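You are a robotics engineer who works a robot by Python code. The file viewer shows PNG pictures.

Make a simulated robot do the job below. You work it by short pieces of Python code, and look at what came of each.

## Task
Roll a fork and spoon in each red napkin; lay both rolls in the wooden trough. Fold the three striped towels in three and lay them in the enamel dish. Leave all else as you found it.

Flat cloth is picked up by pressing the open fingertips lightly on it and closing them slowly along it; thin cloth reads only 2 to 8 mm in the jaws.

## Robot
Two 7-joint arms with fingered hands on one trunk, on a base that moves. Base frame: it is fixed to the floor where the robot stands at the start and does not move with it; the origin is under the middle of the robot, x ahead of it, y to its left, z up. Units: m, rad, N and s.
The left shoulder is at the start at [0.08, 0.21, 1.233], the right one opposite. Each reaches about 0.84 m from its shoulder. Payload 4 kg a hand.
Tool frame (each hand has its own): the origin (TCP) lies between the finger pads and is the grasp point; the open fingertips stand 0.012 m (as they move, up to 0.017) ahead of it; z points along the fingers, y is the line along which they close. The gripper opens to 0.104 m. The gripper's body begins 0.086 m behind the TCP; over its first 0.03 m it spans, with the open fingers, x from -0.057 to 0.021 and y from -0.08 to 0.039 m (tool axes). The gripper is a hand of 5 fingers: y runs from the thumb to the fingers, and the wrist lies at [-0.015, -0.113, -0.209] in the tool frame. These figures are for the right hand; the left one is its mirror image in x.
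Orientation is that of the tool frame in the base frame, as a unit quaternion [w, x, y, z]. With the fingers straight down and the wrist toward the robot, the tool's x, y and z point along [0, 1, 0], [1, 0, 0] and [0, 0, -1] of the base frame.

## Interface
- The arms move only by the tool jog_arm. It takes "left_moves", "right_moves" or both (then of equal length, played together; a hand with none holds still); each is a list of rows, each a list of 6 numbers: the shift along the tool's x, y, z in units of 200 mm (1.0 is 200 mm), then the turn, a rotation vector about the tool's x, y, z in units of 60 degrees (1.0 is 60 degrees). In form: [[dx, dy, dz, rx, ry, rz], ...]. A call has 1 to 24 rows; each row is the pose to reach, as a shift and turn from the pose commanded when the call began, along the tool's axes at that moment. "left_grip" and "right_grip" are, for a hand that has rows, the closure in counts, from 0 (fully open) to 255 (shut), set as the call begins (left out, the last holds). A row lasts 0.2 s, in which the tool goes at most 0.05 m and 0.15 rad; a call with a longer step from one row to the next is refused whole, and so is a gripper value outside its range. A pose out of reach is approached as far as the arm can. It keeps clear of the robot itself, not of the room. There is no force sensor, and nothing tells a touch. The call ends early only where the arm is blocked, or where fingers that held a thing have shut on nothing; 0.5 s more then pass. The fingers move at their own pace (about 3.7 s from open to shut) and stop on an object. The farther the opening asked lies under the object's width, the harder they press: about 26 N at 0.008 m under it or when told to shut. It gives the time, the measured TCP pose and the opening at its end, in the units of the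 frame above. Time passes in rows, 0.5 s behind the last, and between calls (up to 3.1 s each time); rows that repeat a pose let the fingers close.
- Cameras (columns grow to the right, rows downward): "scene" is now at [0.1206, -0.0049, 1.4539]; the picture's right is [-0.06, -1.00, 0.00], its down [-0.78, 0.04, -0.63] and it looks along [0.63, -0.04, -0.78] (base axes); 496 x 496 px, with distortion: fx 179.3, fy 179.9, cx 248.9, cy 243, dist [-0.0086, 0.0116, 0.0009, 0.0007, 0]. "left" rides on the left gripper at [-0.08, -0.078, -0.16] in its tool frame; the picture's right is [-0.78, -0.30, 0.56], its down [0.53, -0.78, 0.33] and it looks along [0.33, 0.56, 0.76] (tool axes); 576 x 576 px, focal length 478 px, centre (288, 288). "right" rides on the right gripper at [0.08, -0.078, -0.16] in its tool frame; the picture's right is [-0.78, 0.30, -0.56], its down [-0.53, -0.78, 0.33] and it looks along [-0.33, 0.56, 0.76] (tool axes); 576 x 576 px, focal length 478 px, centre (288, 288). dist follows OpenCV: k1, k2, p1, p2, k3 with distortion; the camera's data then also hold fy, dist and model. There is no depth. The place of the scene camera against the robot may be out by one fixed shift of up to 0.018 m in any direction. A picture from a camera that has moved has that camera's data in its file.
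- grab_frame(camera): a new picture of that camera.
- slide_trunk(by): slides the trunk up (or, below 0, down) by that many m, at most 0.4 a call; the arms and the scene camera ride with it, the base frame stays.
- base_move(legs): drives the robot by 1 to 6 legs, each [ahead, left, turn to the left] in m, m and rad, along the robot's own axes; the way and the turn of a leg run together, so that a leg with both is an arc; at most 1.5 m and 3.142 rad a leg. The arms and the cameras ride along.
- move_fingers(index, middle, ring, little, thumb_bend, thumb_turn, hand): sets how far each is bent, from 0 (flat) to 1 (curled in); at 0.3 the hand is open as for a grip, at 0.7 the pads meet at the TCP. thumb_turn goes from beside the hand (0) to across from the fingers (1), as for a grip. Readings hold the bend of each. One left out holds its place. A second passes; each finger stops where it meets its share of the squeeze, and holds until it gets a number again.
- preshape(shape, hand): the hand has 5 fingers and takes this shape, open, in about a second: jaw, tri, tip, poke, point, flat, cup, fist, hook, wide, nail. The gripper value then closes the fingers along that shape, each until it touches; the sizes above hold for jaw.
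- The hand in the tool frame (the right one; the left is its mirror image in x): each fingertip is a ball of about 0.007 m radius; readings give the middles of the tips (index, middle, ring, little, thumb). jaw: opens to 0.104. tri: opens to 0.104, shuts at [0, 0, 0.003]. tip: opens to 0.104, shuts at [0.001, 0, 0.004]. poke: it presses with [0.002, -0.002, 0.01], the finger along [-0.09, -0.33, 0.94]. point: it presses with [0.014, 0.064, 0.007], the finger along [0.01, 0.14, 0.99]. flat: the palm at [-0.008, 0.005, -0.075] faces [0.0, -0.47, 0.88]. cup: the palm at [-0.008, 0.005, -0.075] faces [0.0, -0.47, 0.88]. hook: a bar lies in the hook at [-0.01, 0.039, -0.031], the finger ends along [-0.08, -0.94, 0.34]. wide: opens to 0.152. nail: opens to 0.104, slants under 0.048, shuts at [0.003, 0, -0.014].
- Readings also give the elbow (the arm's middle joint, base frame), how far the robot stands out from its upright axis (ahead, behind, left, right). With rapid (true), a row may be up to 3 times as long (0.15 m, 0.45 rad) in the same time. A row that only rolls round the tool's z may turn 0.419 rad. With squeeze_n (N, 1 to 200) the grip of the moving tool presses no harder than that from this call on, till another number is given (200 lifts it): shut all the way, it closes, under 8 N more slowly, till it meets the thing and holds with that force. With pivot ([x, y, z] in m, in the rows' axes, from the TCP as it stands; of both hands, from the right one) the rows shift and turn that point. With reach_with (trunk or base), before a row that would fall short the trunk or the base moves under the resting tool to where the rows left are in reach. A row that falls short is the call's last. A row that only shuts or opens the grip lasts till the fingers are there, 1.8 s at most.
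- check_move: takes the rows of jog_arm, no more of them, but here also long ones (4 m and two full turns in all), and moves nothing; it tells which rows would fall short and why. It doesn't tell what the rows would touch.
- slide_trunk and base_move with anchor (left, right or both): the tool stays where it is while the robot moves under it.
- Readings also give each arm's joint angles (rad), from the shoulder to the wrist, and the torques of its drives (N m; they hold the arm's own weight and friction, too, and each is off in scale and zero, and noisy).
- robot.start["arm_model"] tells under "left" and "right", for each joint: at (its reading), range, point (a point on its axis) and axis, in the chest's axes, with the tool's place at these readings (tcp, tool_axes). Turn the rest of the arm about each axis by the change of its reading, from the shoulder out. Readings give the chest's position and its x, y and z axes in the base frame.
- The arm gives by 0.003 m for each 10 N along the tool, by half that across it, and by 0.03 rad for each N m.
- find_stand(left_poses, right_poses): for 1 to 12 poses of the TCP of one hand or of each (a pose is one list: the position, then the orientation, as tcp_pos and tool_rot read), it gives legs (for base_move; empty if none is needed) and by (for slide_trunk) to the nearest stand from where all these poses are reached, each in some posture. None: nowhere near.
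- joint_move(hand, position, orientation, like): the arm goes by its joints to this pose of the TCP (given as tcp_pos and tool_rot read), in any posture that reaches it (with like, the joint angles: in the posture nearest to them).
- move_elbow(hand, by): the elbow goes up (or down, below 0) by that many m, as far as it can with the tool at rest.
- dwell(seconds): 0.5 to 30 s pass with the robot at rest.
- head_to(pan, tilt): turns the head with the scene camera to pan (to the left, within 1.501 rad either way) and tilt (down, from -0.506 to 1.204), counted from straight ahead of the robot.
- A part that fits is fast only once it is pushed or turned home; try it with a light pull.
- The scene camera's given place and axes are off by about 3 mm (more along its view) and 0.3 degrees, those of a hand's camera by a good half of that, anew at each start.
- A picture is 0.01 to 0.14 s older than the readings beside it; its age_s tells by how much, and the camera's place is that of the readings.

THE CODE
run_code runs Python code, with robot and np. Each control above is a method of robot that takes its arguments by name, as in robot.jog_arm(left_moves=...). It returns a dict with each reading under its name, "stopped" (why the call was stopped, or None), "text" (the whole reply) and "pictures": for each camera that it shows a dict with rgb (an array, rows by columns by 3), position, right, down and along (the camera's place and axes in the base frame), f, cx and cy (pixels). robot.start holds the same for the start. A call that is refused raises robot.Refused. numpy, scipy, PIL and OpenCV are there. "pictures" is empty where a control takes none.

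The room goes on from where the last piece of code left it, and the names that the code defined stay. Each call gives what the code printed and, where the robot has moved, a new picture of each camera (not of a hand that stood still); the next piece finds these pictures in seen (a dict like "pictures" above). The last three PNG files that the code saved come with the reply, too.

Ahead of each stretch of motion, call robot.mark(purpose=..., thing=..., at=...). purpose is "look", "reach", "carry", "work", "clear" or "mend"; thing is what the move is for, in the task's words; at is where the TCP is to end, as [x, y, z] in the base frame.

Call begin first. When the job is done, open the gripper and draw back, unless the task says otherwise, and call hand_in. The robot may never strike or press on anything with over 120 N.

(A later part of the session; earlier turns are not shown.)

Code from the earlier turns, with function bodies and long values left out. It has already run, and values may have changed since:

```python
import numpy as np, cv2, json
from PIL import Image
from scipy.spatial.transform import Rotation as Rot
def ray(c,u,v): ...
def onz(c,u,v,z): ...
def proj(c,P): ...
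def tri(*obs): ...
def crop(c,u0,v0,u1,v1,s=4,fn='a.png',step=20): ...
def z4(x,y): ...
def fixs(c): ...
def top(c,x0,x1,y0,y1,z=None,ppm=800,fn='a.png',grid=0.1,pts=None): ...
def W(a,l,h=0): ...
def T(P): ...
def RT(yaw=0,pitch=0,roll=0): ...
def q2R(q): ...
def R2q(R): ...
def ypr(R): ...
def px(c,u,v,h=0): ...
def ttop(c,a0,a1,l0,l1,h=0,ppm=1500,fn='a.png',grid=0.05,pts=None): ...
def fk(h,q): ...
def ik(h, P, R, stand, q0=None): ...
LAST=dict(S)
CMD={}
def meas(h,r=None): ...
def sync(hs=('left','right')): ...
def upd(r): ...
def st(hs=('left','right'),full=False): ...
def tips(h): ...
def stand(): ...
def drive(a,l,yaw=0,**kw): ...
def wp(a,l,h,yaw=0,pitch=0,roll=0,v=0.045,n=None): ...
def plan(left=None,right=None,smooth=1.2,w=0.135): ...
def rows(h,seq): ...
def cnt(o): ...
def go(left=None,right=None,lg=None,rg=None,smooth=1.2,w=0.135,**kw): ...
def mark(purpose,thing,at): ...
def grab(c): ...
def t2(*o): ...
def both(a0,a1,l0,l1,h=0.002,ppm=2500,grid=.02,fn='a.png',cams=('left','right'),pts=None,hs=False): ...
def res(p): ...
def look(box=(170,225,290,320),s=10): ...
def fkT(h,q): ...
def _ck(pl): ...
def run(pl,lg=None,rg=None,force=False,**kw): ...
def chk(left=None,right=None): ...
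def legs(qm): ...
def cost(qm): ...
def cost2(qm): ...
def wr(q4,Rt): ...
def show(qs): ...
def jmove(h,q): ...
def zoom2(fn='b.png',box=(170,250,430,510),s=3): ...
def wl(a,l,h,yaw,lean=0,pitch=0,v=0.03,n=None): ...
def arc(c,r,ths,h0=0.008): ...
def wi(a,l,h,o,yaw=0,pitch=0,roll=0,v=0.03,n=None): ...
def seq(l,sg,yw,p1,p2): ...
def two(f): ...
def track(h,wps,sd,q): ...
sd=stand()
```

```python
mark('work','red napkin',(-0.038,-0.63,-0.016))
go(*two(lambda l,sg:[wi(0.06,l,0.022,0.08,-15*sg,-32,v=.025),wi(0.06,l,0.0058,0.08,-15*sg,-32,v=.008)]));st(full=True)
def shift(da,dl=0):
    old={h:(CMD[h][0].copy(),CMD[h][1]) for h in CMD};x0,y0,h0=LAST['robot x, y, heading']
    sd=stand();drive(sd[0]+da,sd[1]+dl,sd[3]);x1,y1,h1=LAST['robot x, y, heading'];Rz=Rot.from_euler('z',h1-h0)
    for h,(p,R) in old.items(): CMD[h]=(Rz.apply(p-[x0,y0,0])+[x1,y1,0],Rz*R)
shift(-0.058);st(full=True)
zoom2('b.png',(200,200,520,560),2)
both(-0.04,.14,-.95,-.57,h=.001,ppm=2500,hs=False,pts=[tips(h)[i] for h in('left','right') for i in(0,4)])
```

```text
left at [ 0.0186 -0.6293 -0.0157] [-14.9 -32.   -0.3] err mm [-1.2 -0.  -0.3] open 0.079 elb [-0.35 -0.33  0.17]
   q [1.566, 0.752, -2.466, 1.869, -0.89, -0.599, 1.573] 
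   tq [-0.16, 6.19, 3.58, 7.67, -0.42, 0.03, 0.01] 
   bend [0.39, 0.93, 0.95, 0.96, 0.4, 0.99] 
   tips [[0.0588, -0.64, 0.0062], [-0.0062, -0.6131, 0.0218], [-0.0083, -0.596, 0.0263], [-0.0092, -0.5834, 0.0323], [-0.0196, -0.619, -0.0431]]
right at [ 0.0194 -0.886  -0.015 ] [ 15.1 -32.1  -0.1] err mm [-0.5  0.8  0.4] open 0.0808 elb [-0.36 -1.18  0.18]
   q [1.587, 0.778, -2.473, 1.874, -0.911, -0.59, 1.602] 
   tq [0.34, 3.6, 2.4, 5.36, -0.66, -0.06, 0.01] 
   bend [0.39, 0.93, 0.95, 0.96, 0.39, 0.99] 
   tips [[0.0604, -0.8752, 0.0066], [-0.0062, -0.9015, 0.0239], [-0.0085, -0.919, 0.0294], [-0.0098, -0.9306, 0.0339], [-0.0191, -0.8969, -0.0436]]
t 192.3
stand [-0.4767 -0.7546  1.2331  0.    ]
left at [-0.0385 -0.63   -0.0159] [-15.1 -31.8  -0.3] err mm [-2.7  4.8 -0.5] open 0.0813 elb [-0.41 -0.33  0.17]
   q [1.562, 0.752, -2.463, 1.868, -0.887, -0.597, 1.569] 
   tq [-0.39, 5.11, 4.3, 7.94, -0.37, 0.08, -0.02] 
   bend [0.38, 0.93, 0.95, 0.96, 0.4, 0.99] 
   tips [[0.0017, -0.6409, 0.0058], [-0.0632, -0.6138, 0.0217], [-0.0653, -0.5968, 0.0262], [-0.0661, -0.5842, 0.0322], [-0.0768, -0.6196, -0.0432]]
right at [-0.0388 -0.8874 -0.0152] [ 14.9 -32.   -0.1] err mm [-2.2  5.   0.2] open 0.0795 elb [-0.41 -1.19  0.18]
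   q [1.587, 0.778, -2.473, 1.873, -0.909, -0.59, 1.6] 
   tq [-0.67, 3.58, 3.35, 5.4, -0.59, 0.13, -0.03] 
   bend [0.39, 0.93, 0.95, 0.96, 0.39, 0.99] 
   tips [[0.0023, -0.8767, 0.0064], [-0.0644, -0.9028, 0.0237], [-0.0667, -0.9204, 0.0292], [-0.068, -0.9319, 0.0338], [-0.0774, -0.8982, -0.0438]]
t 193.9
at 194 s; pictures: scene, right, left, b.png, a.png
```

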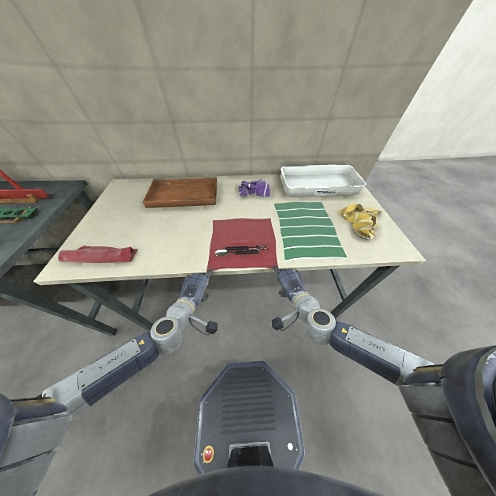

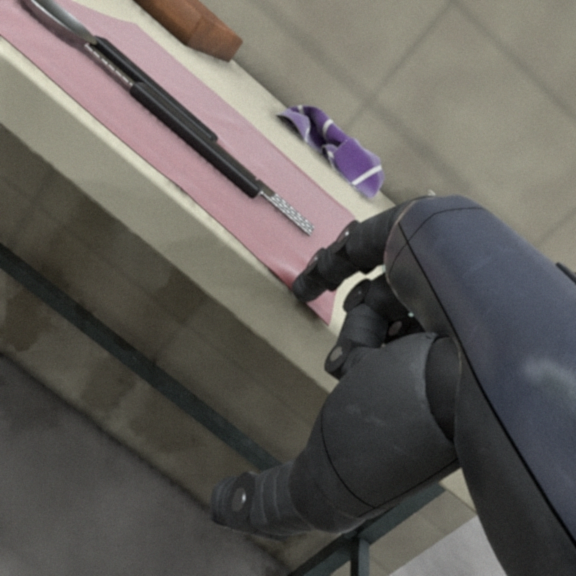

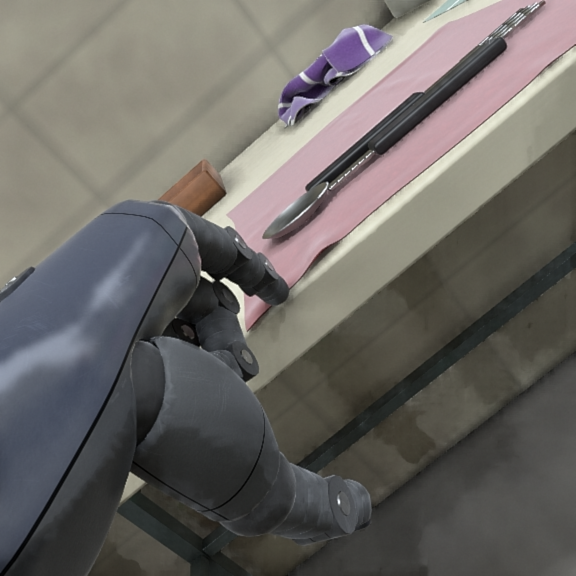

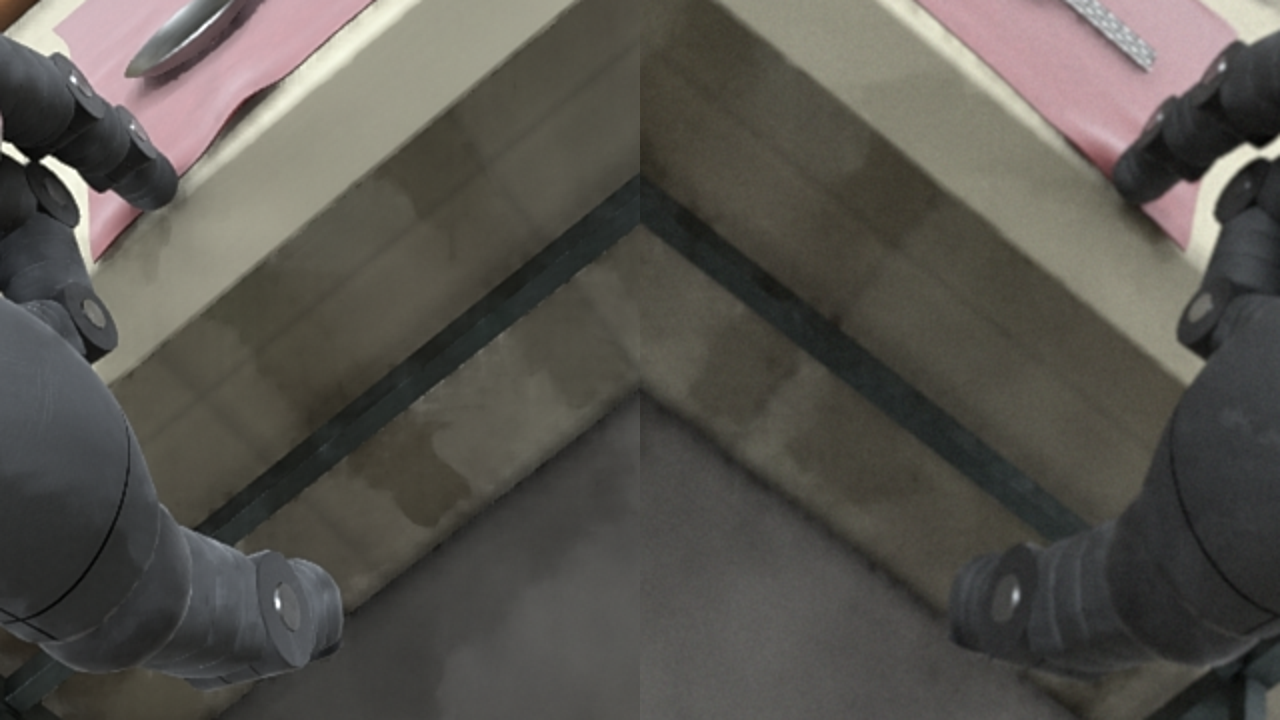

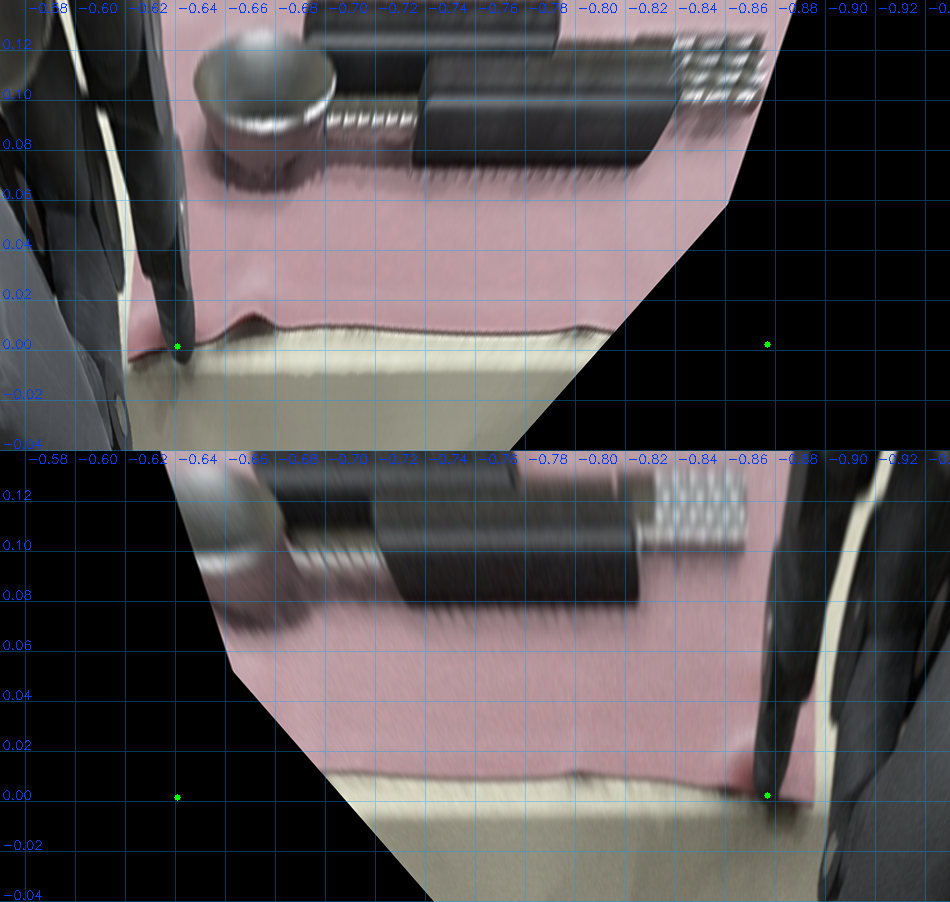

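```python
sync()
mark('work','red napkin',(-0.038,-0.63,-0.016))
go(*two(lambda l,sg:[wi(0.004,l,0.015,0.08,-15*sg,-32,v=.008),wi(0.023,l,0.014,0.08,-15*sg,-32,v=.015),wi(0.024,l,0.0035,0.08,-15*sg,-32,v=.007),wi(0.024,l,0.0035,0.08,-15*sg,-32,n=1),wi(0.0,l,0.0035,0.08,-15*sg,-32,v=.006)]));st(full=True)
both(-0.04,.14,-.95,-.57,h=.001,ppm=2500,hs=False,pts=[tips(h)[i] for h in('left','right') for i in(0,4)])
```

```text
left at [-0.04   -0.629  -0.0165] [-14.5 -32.3  -0.2] err mm [0.1 0.3 1.2] open 0.0805 elb [-0.42 -0.33  0.17]
   q [1.588, 0.744, -2.48, 1.866, -0.92, -0.599, 1.585] 
   tq [0.27, 6.09, 3.32, 7.07, -0.36, 0.13, 0.06] 
   bend [0.39, 0.93, 0.95, 0.96, 0.4, 0.99] 
   tips [[-0.0002, -0.6393, 0.0045], [-0.0652, -0.6129, 0.0209], [-0.0675, -0.5959, 0.0254], [-0.0685, -0.5833, 0.0313], [-0.0782, -0.619, -0.0441]]
right at [-0.0403 -0.8868 -0.0171] [ 14.9 -32.1  -0.1] err mm [-0.2 -0.1  0.6] open 0.0775 elb [-0.41 -1.19  0.18]
   q [1.574, 0.785, -2.482, 1.869, -0.934, -0.604, 1.634] 
   tq [-0.27, 3.61, 2.59, 5.01, -0.38, -0.1, -0.06] 
   bend [0.41, 0.93, 0.95, 0.96, 0.39, 0.99] 
   tips [[-0.002, -0.8756, 0.004], [-0.066, -0.9023, 0.0218], [-0.0683, -0.9198, 0.0273], [-0.0696, -0.9314, 0.0318], [-0.0789, -0.8976, -0.0457]]
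t 196.9
at 197 s; pictures: scene, a.png
```

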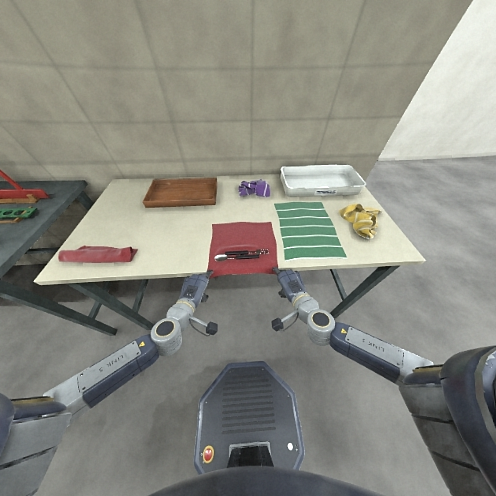

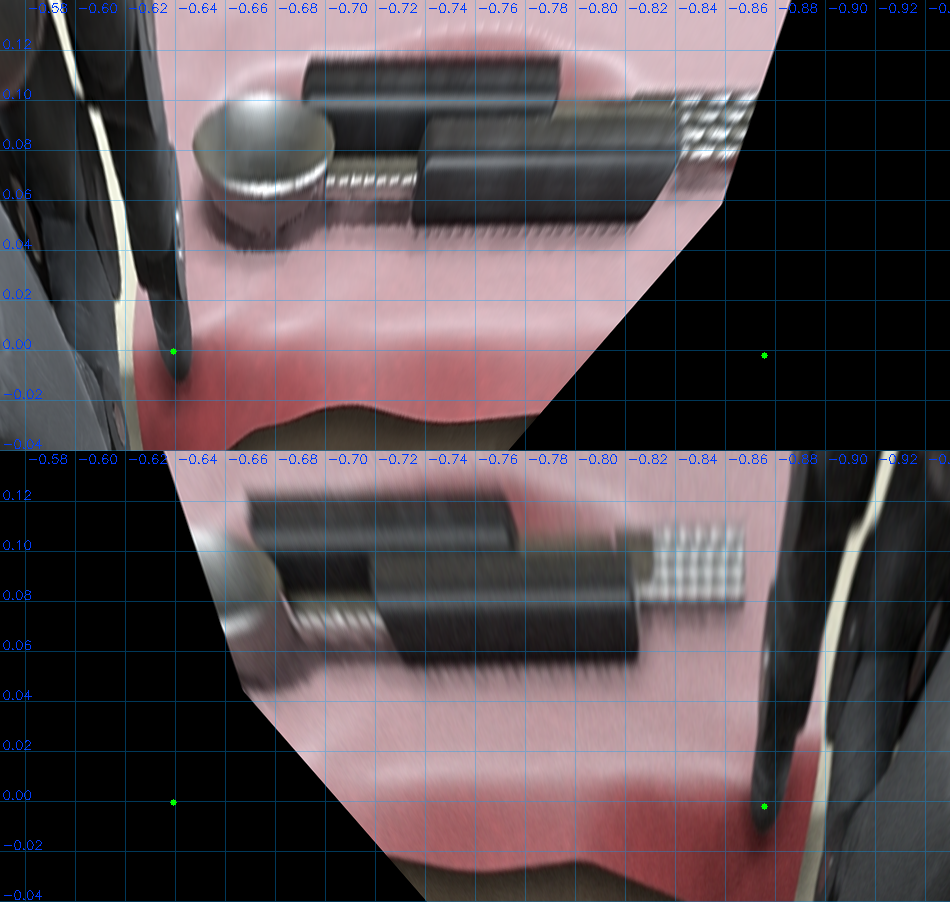

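```python
import inspect
print(st('lr',True) if False else '')
```

```text
at 197 s; pictures: none, as the robot has not moved
```

```python
st(full=True)
c=grab('scene');Image.fromarray(c['rgb']).resize((992,992),Image.LANCZOS).save('a.png')
Image.fromarray(np.hstack([grab('left')['rgb'],grab('right')['rgb']])).save('b.png')
ttop(c,-0.1,0.7,-1.5,0.05,0.0,900,'c.png',0.1)
```

```text
left at [-0.04   -0.629  -0.0165] [-14.5 -32.3  -0.2] err mm [0.1 0.3 1.2] open 0.0805 elb [-0.42 -0.33  0.17]
   q [1.588, 0.744, -2.48, 1.866, -0.92, -0.599, 1.585] 
   tq [0.27, 6.09, 3.32, 7.07, -0.36, 0.13, 0.06] 
   bend [0.39, 0.93, 0.95, 0.96, 0.4, 0.99] 
   tips [[-0.0002, -0.6393, 0.0045], [-0.0652, -0.6129, 0.0209], [-0.0675, -0.5959, 0.0254], [-0.0685, -0.5833, 0.0313], [-0.0782, -0.619, -0.0441]]
right at [-0.0403 -0.8868 -0.0171] [ 14.9 -32.1  -0.1] err mm [-0.2 -0.1  0.6] open 0.0775 elb [-0.41 -1.19  0.18]
   q [1.574, 0.785, -2.482, 1.869, -0.934, -0.604, 1.634] 
   tq [-0.27, 3.61, 2.59, 5.01, -0.38, -0.1, -0.06] 
   bend [0.41, 0.93, 0.95, 0.96, 0.39, 0.99] 
   tips [[-0.002, -0.8756, 0.004], [-0.066, -0.9023, 0.0218], [-0.0683, -0.9198, 0.0273], [-0.0696, -0.9314, 0.0318], [-0.0789, -0.8976, -0.0457]]
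t 196.9
at 197 s; pictures: a.png, b.png, c.png
```

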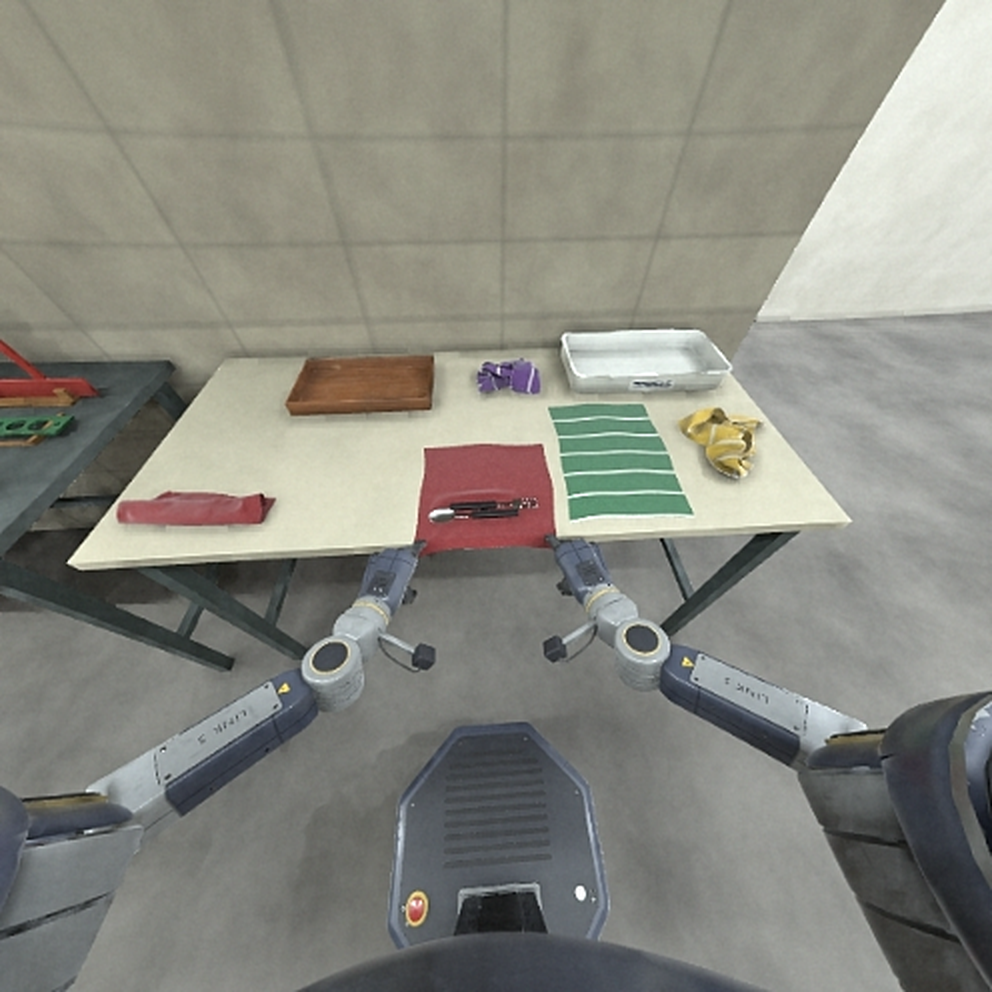

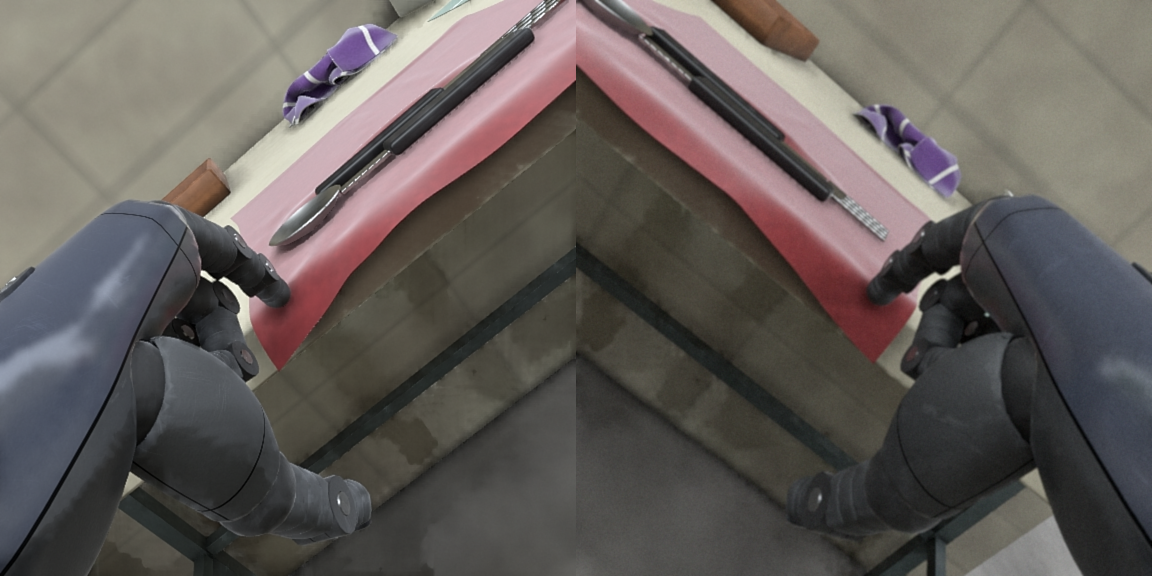

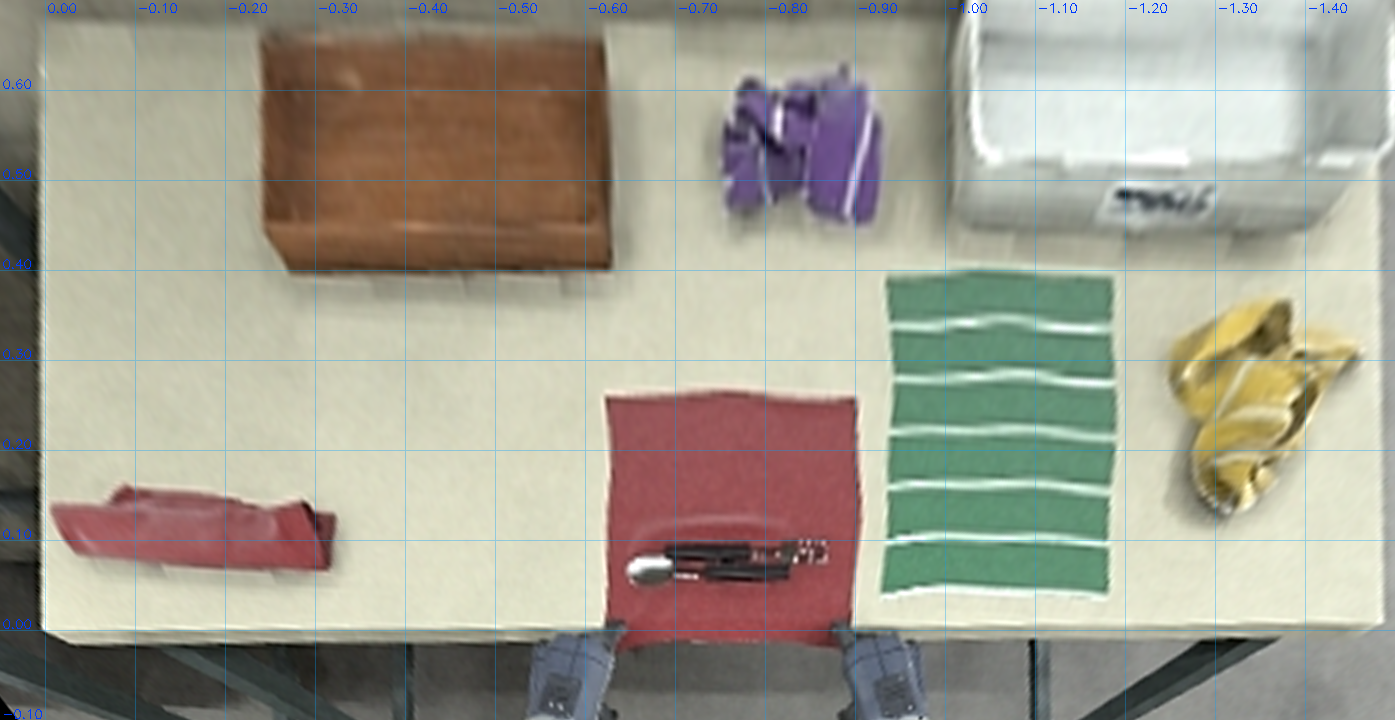

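```python
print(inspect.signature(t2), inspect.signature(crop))
cs=grab('scene');cl=grab('left');cr=grab('right')
crop(cs,190,255,300,295,12,'a.png',5)
crop(cl,180,180,420,420,4,'b.png',20)
crop(cr,160,180,400,420,4,'c.png',20)
for c in (cl,cr): print(T(c['position']))
```

```text
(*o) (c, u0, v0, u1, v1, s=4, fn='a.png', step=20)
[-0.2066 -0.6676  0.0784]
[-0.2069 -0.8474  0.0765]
at 197 s; pictures: a.png, b.png, c.png
```

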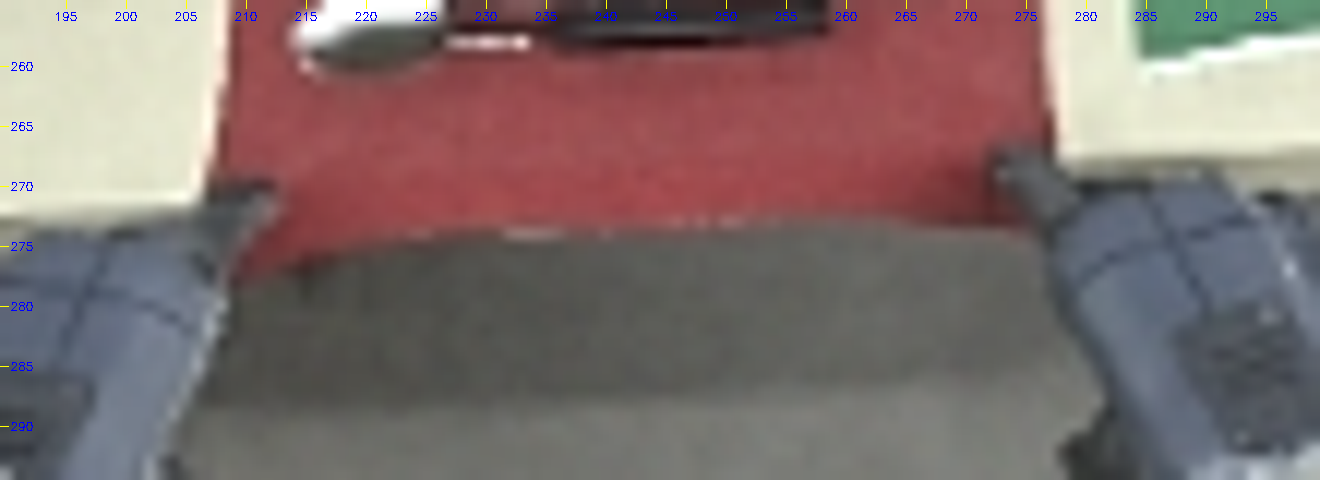

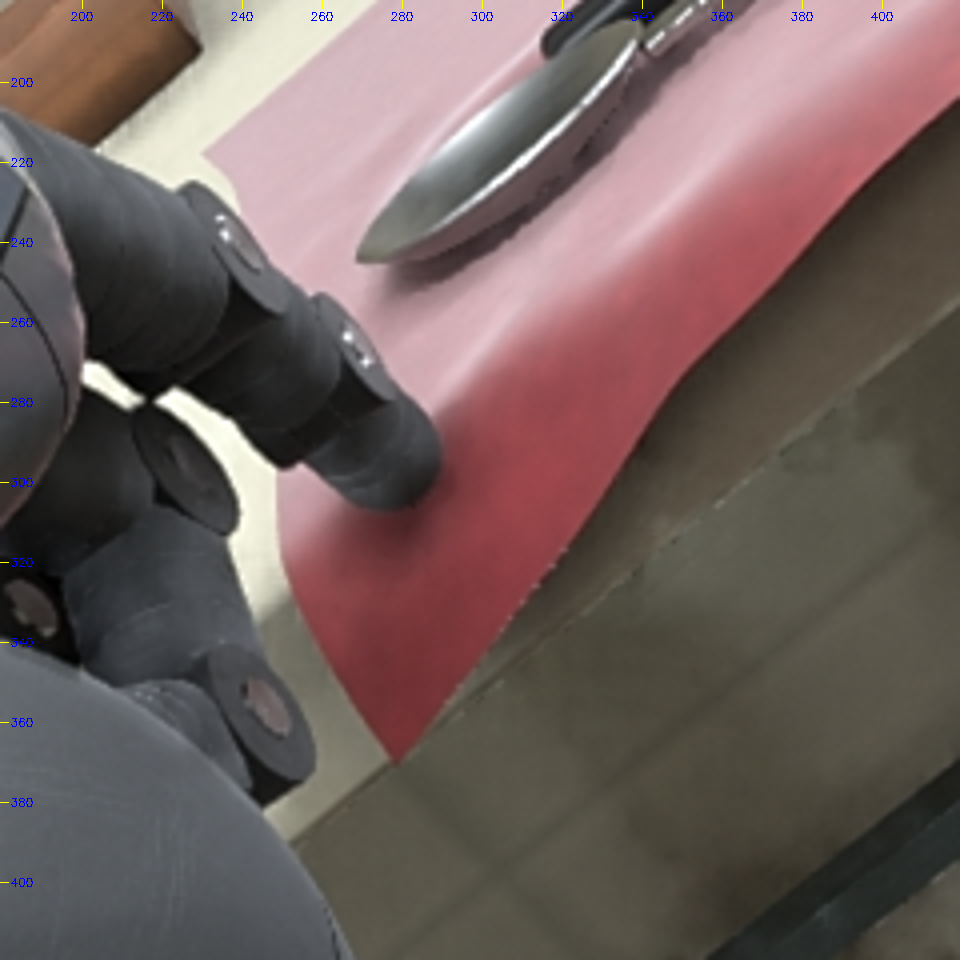

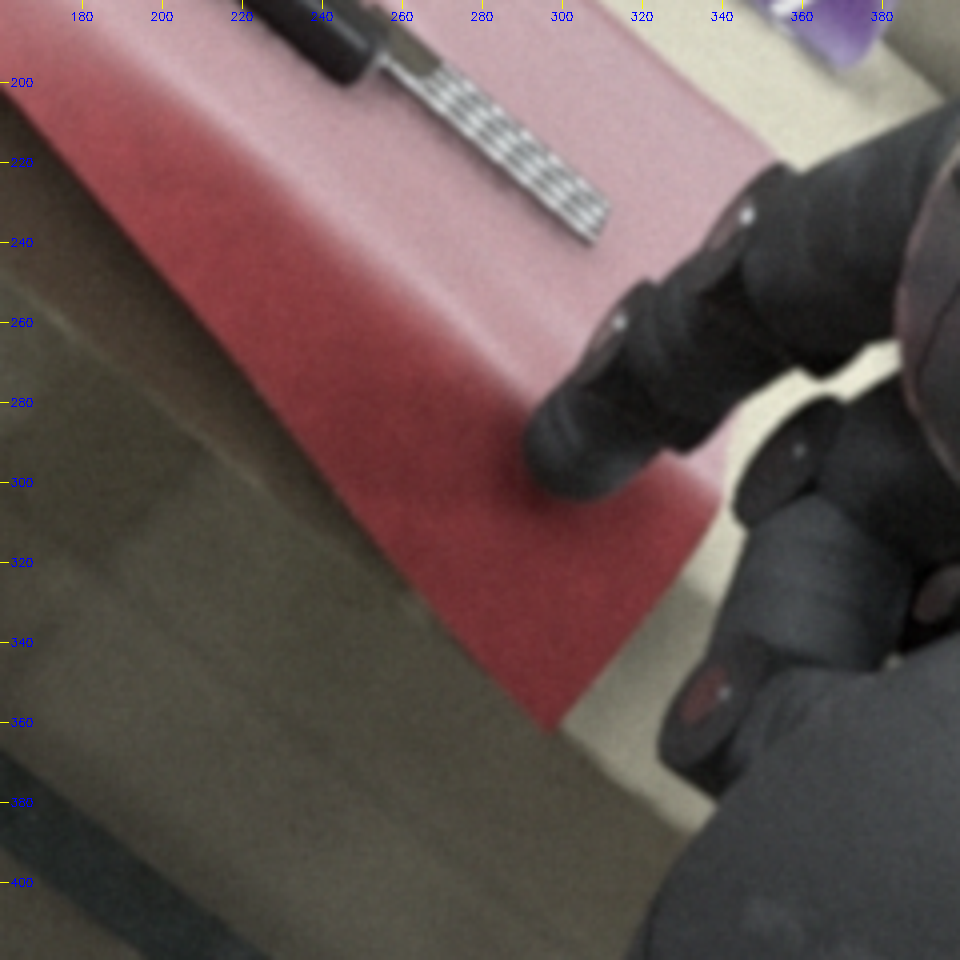

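```python
print(t2((cl,278.5,371),(cs,208,279)))
for h in (0,-0.005,-0.01,-0.015,-0.02,-0.025):
    print(h,'Lcorner',px(cl,278.5,371,h),'Ledge',px(cl,322,316,h),px(cl,348,276,h),'Rcorner',px(cr,297,363,h),'Redge',px(cr,255,318,h))
print('table top edge',px(cl,250,327,0),px(cr,332,327,0),'bottom',px(cl,262,383,-0.025),px(cl,400,270,-0.025),px(cr,320,378,-0.025))
```

```text
(array([-0.0181, -0.6231, -0.0196]), [0.003, 0.003])
0 Lcorner [-0.0558 -0.6295  0.    ] Ledge [-0.0434 -0.6532  0.    ] [-0.03   -0.6705  0.    ] Rcorner [-0.0554 -0.8843  0.    ] Redge [-0.049  -0.8629  0.    ]
-0.005 Lcorner [-0.0462 -0.6271 -0.005 ] Ledge [-0.033  -0.6523 -0.005 ] [-0.0187 -0.6707 -0.005 ] Rcorner [-0.0455 -0.8868 -0.005 ] Redge [-0.0386 -0.8639 -0.005 ]
-0.01 Lcorner [-0.0366 -0.6246 -0.01  ] Ledge [-0.0226 -0.6514 -0.01  ] [-0.0075 -0.6709 -0.01  ] Rcorner [-0.0356 -0.8892 -0.01  ] Redge [-0.0283 -0.8649 -0.01  ]
-0.015 Lcorner [-0.0269 -0.6222 -0.015 ] Ledge [-0.0122 -0.6505 -0.015 ] [ 0.0038 -0.6711 -0.015 ] Rcorner [-0.0257 -0.8916 -0.015 ] Redge [-0.018  -0.8659 -0.015 ]
-0.02 Lcorner [-0.0173 -0.6198 -0.02  ] Ledge [-0.0017 -0.6496 -0.02  ] [ 0.015  -0.6713 -0.02  ] Rcorner [-0.0158 -0.894  -0.02  ] Redge [-0.0077 -0.8669 -0.02  ]
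-0.025 Lcorner [-0.0077 -0.6173 -0.025 ] Ledge [ 0.0087 -0.6487 -0.025 ] [ 0.0263 -0.6715 -0.025 ] Rcorner [-0.0059 -0.8964 -0.025 ] Redge [ 0.0026 -0.8679 -0.025 ]
table top edge [-0.0041 -0.6215  0.    ] [-0.0047 -0.8964  0.    ] bottom [-0.0066 -0.6072 -0.025 ] [-0.0059 -0.6911 -0.025 ] [-0.0026 -0.9105 -0.025 ]
at 197 s; pictures: none, as the robot has not moved
```

```python
def wt(a,l,h,o,yaw=0,pitch=0,roll=0,v=0.03,n=None):
    R=RT(yaw,pitch,roll);return dict(p=W(a,l,h)-R.apply([0,-(o/2+0.0065),0.003]),R=R,v=v,n=n)
two=lambda f:(f(-0.635,1),f(-0.879,-1))
for P in (-35,-40,-45):
    L,R_=two(lambda l,sg:[wi(-0.002,l-0.004*sg,0.012,0.079,-15*sg,-32),wt(-0.0145,l,-0.031,0.079,-15*sg,P),wt(-0.0145,l,0.001,0.05,-15*sg,P),wt(-0.0145,l,0.001,0.0,-15*sg,P)])
    print(P,chk(L,R_))
    w_=L[1];print('index at',T(w_['p']+w_['R'].apply([0,0.046,0.004])))
print(LAST.keys())
```

```text
6 rows: every row is in reach
-35 None
index at [ 0.0588 -0.6547  0.0209]
6 rows: every row is in reach
-40 None
index at [ 0.0542 -0.6534  0.0274]
6 rows: every row is in reach
-45 None
index at [ 0.049  -0.652   0.0333]
dict_keys(['stopped', 'text', 'time', 'left_tcp_pos', 'left_tool_rot', 'left_opening', 'left_shape', 'left_bend', 'left_fingertips', 'left_joint angles', 'left_joint torques', 'left_elbow', 'right_tcp_pos', 'right_tool_rot', 'right_opening', 'right_shape', 'right_bend', 'right_fingertips', 'right_joint angles', 'right_joint torques', 'right_elbow', 'trunk travel left (down, up)', 'robot x, y, heading', 'stands out', 'chest position', 'chest axes', 'head pan, tilt', 'pictures', 'arm_model', "left joints allow a turn about the tool's z of", "right joints allow a turn about the tool's z of", 'stopped in row 9 (right hand)', 'left hand out of reach, approached as far as the arm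 can'])
at 197 s; pictures: scene
```

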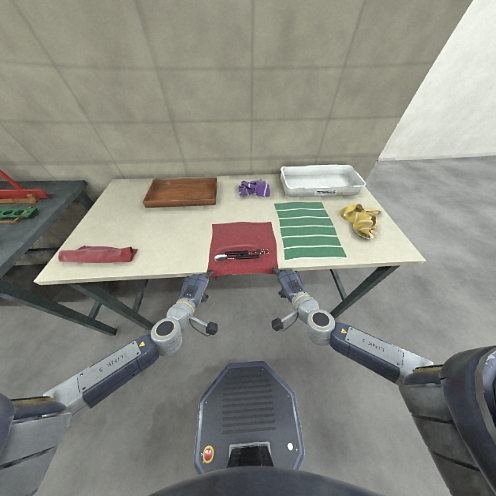

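```python
mark('reach','second red napkin, near edge',(0.02,-0.645,0.03))
P=-40
L,R_=two(lambda l,sg:[wi(0.002,l-0.005*sg,0.014,0.079,-15*sg,-33,v=0.015),wt(-0.035,l+0.003*sg,-0.036,0.079,-15*sg,P,v=0.025),wt(-0.0150,l,-0.032,0.079,-15*sg,P,v=0.015),wt(-0.0150,l,-0.012,0.079,-15*sg,P,v=0.012)])
go(L,R_,smooth=0.8)
st(full=False);print(tips('left')[[0,4]],tips('right')[[0,4]])
Image.fromarray(np.hstack([grab('left')['rgb'],grab('right')['rgb']])).save('b.png')
```

```text
left at [ 0.0169 -0.6435  0.0201] [-14.7 -40.   -0.1] err mm [-0.3  0.1  0.2] open 0.0803 elb [-0.39 -0.34  0.16]
right at [ 0.0173 -0.8699  0.0198] [ 14.8 -39.8   0.2] err mm [ 0.1  0.4 -0.1] open 0.0795 elb [-0.39 -1.16  0.16]
t 199.1
[[ 0.054  -0.6527  0.0471]
 [-0.0173 -0.6344 -0.0126]] [[ 0.0551 -0.8596  0.0467]
 [-0.0172 -0.8796 -0.0139]]
at 199 s; pictures: scene, right, left, b.png
```

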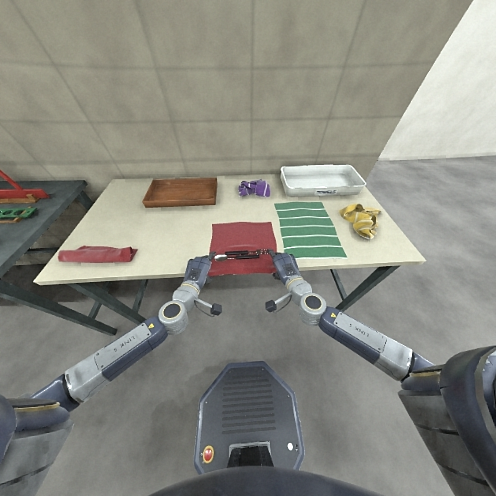

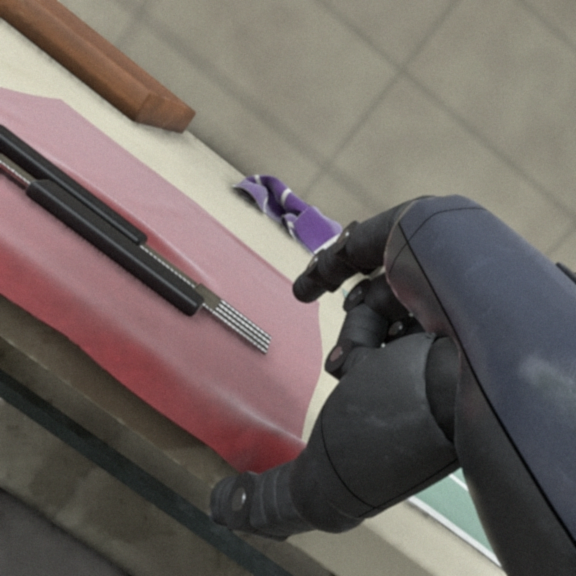

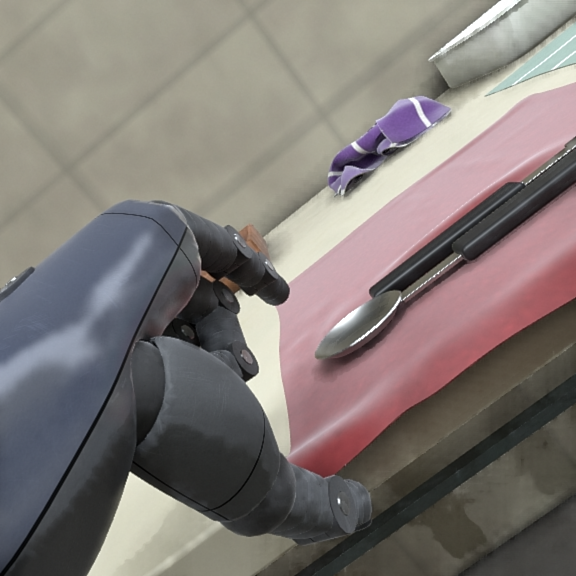

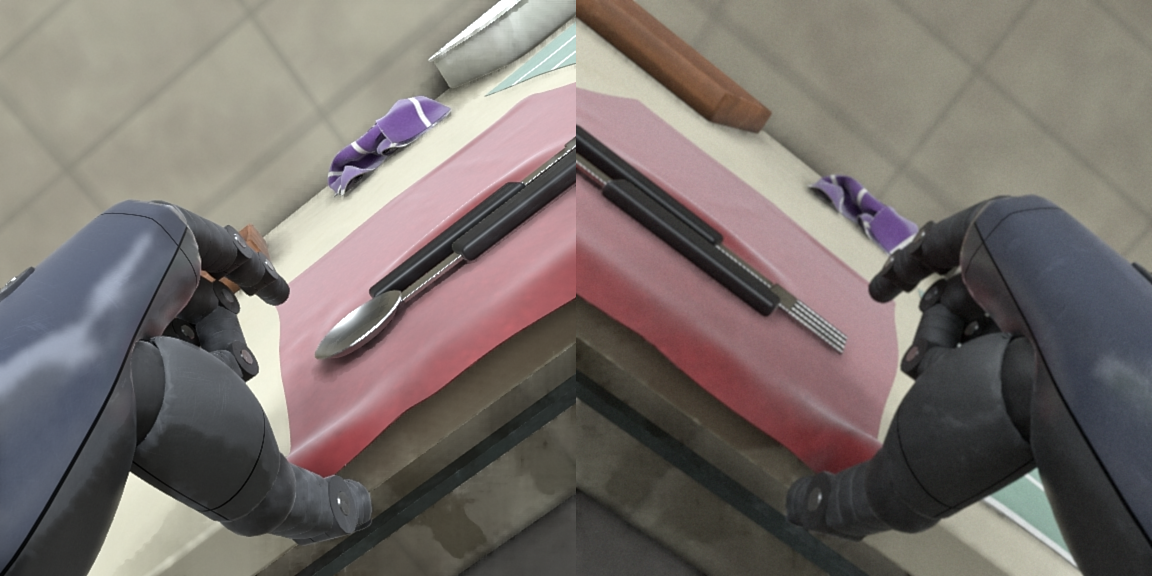

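```python
cs=grab('scene');cl=grab('left');cr=grab('right')
crop(cs,190,245,300,295,12,'a.png',5)
crop(cl,240,380,440,560,5,'b.png',20)
crop(cr,136,380,336,560,5,'c.png',20)
for h,c in (('left',cl),('right',cr)):
    t=tips(h)[4];print(proj(c,W(*t)[None]), T(c['position']))
    for q in ([-0.005,t[1],0],[-0.005,t[1],-0.025]): print(proj(c,W(*q)[None]))
```

```text
[[344.5972 502.2288]] [-0.1604 -0.6792  0.094 ]
[[318.1936 457.5799]]
[[357.7139 502.0053]]
[[232.1124 502.0098]] [-0.1599 -0.8342  0.0927]
[[260.7587 455.0919]]
[[220.9187 499.4705]]
at 199 s; pictures: a.png, b.png, c.png
```

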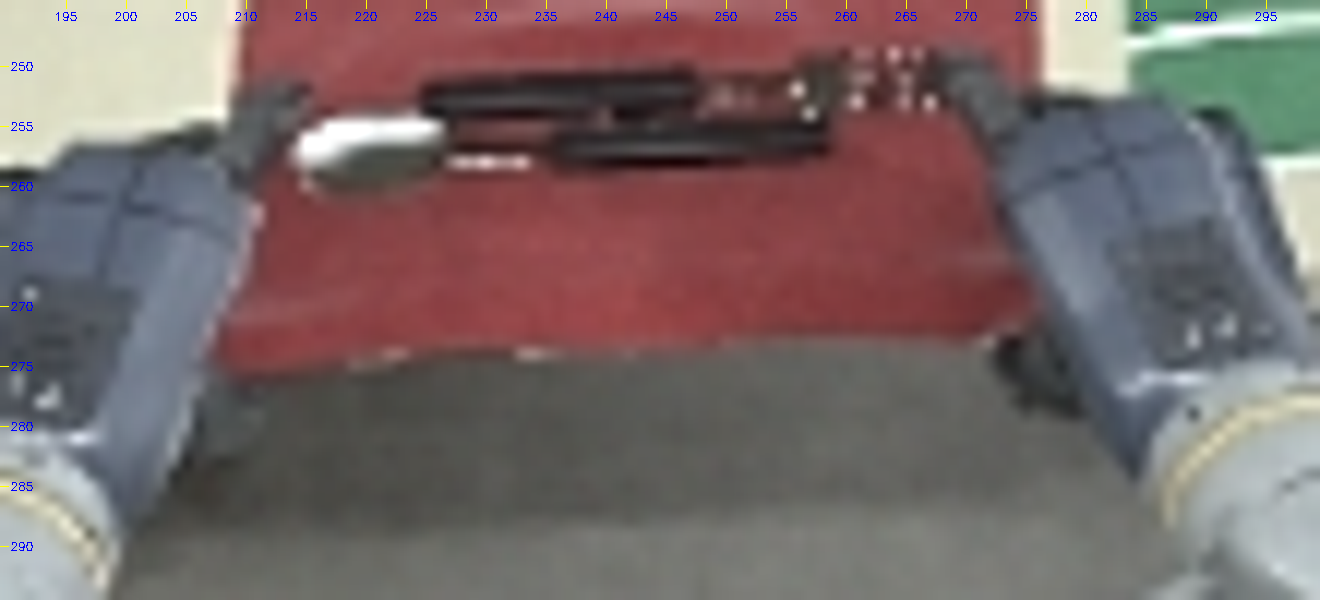

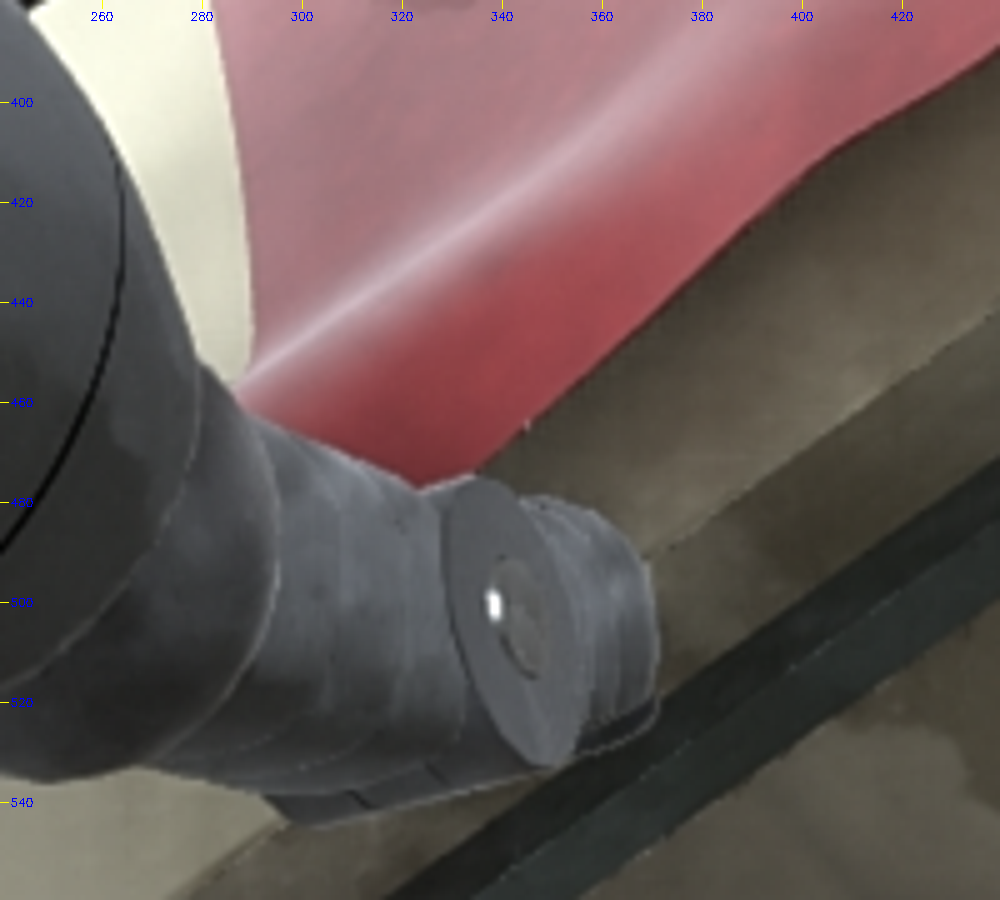

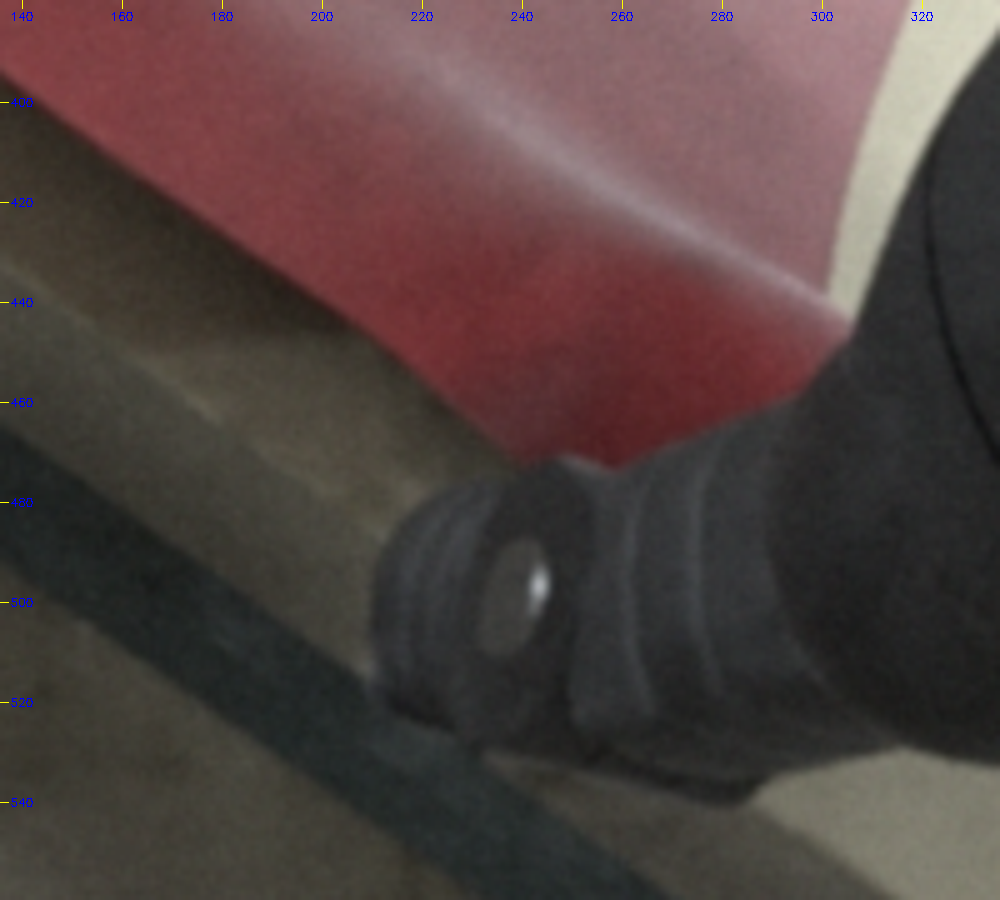

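```python
mark('reach','second red napkin, near edge',(-0.008,-0.637,0.008))
L,R_=two(lambda l,sg:[wt(-0.0135,l,-0.001,0.062,-15*sg,P,n=3),wt(-0.012,l,0.003,0.040,-15*sg,P,n=4),wt(-0.012,l,0.003,0.0,-15*sg,P,n=7),wt(-0.012,l,0.003,0.0,-15*sg,P,n=2)])
go(L,R_,lg=0,rg=0,smooth=0.8,squeeze_n=10)
st(full=False);print(tips('left')[[0,4]],tips('right')[[0,4]])
cs=grab('scene');cl=grab('left');cr=grab('right')
crop(cs,190,245,300,295,12,'a.png',5)
crop(cl,200,300,440,500,4,'b.png',20)
crop(cr,136,300,376,500,4,'c.png',20)
```

```text
left at [-0.0089 -0.636   0.0092] [-14.7 -40.   -0.1] err mm [ 0.1 -0.2 -0.3] open 0.0 elb [-0.41 -0.34  0.16]
right at [-0.0092 -0.8775  0.0098] [ 14.8 -39.8   0.2] err mm [-0.1  0.7  0.3] open 0.0 elb [-0.4  -1.18  0.17]
t 202.9
[[-0.0058 -0.6384  0.0072]
 [-0.0152 -0.6342 -0.0006]] [[-0.0059 -0.8725  0.0082]
 [-0.0124 -0.8815  0.0019]]
at 203 s; pictures: scene, right, left, a.png, b.png, c.png
```

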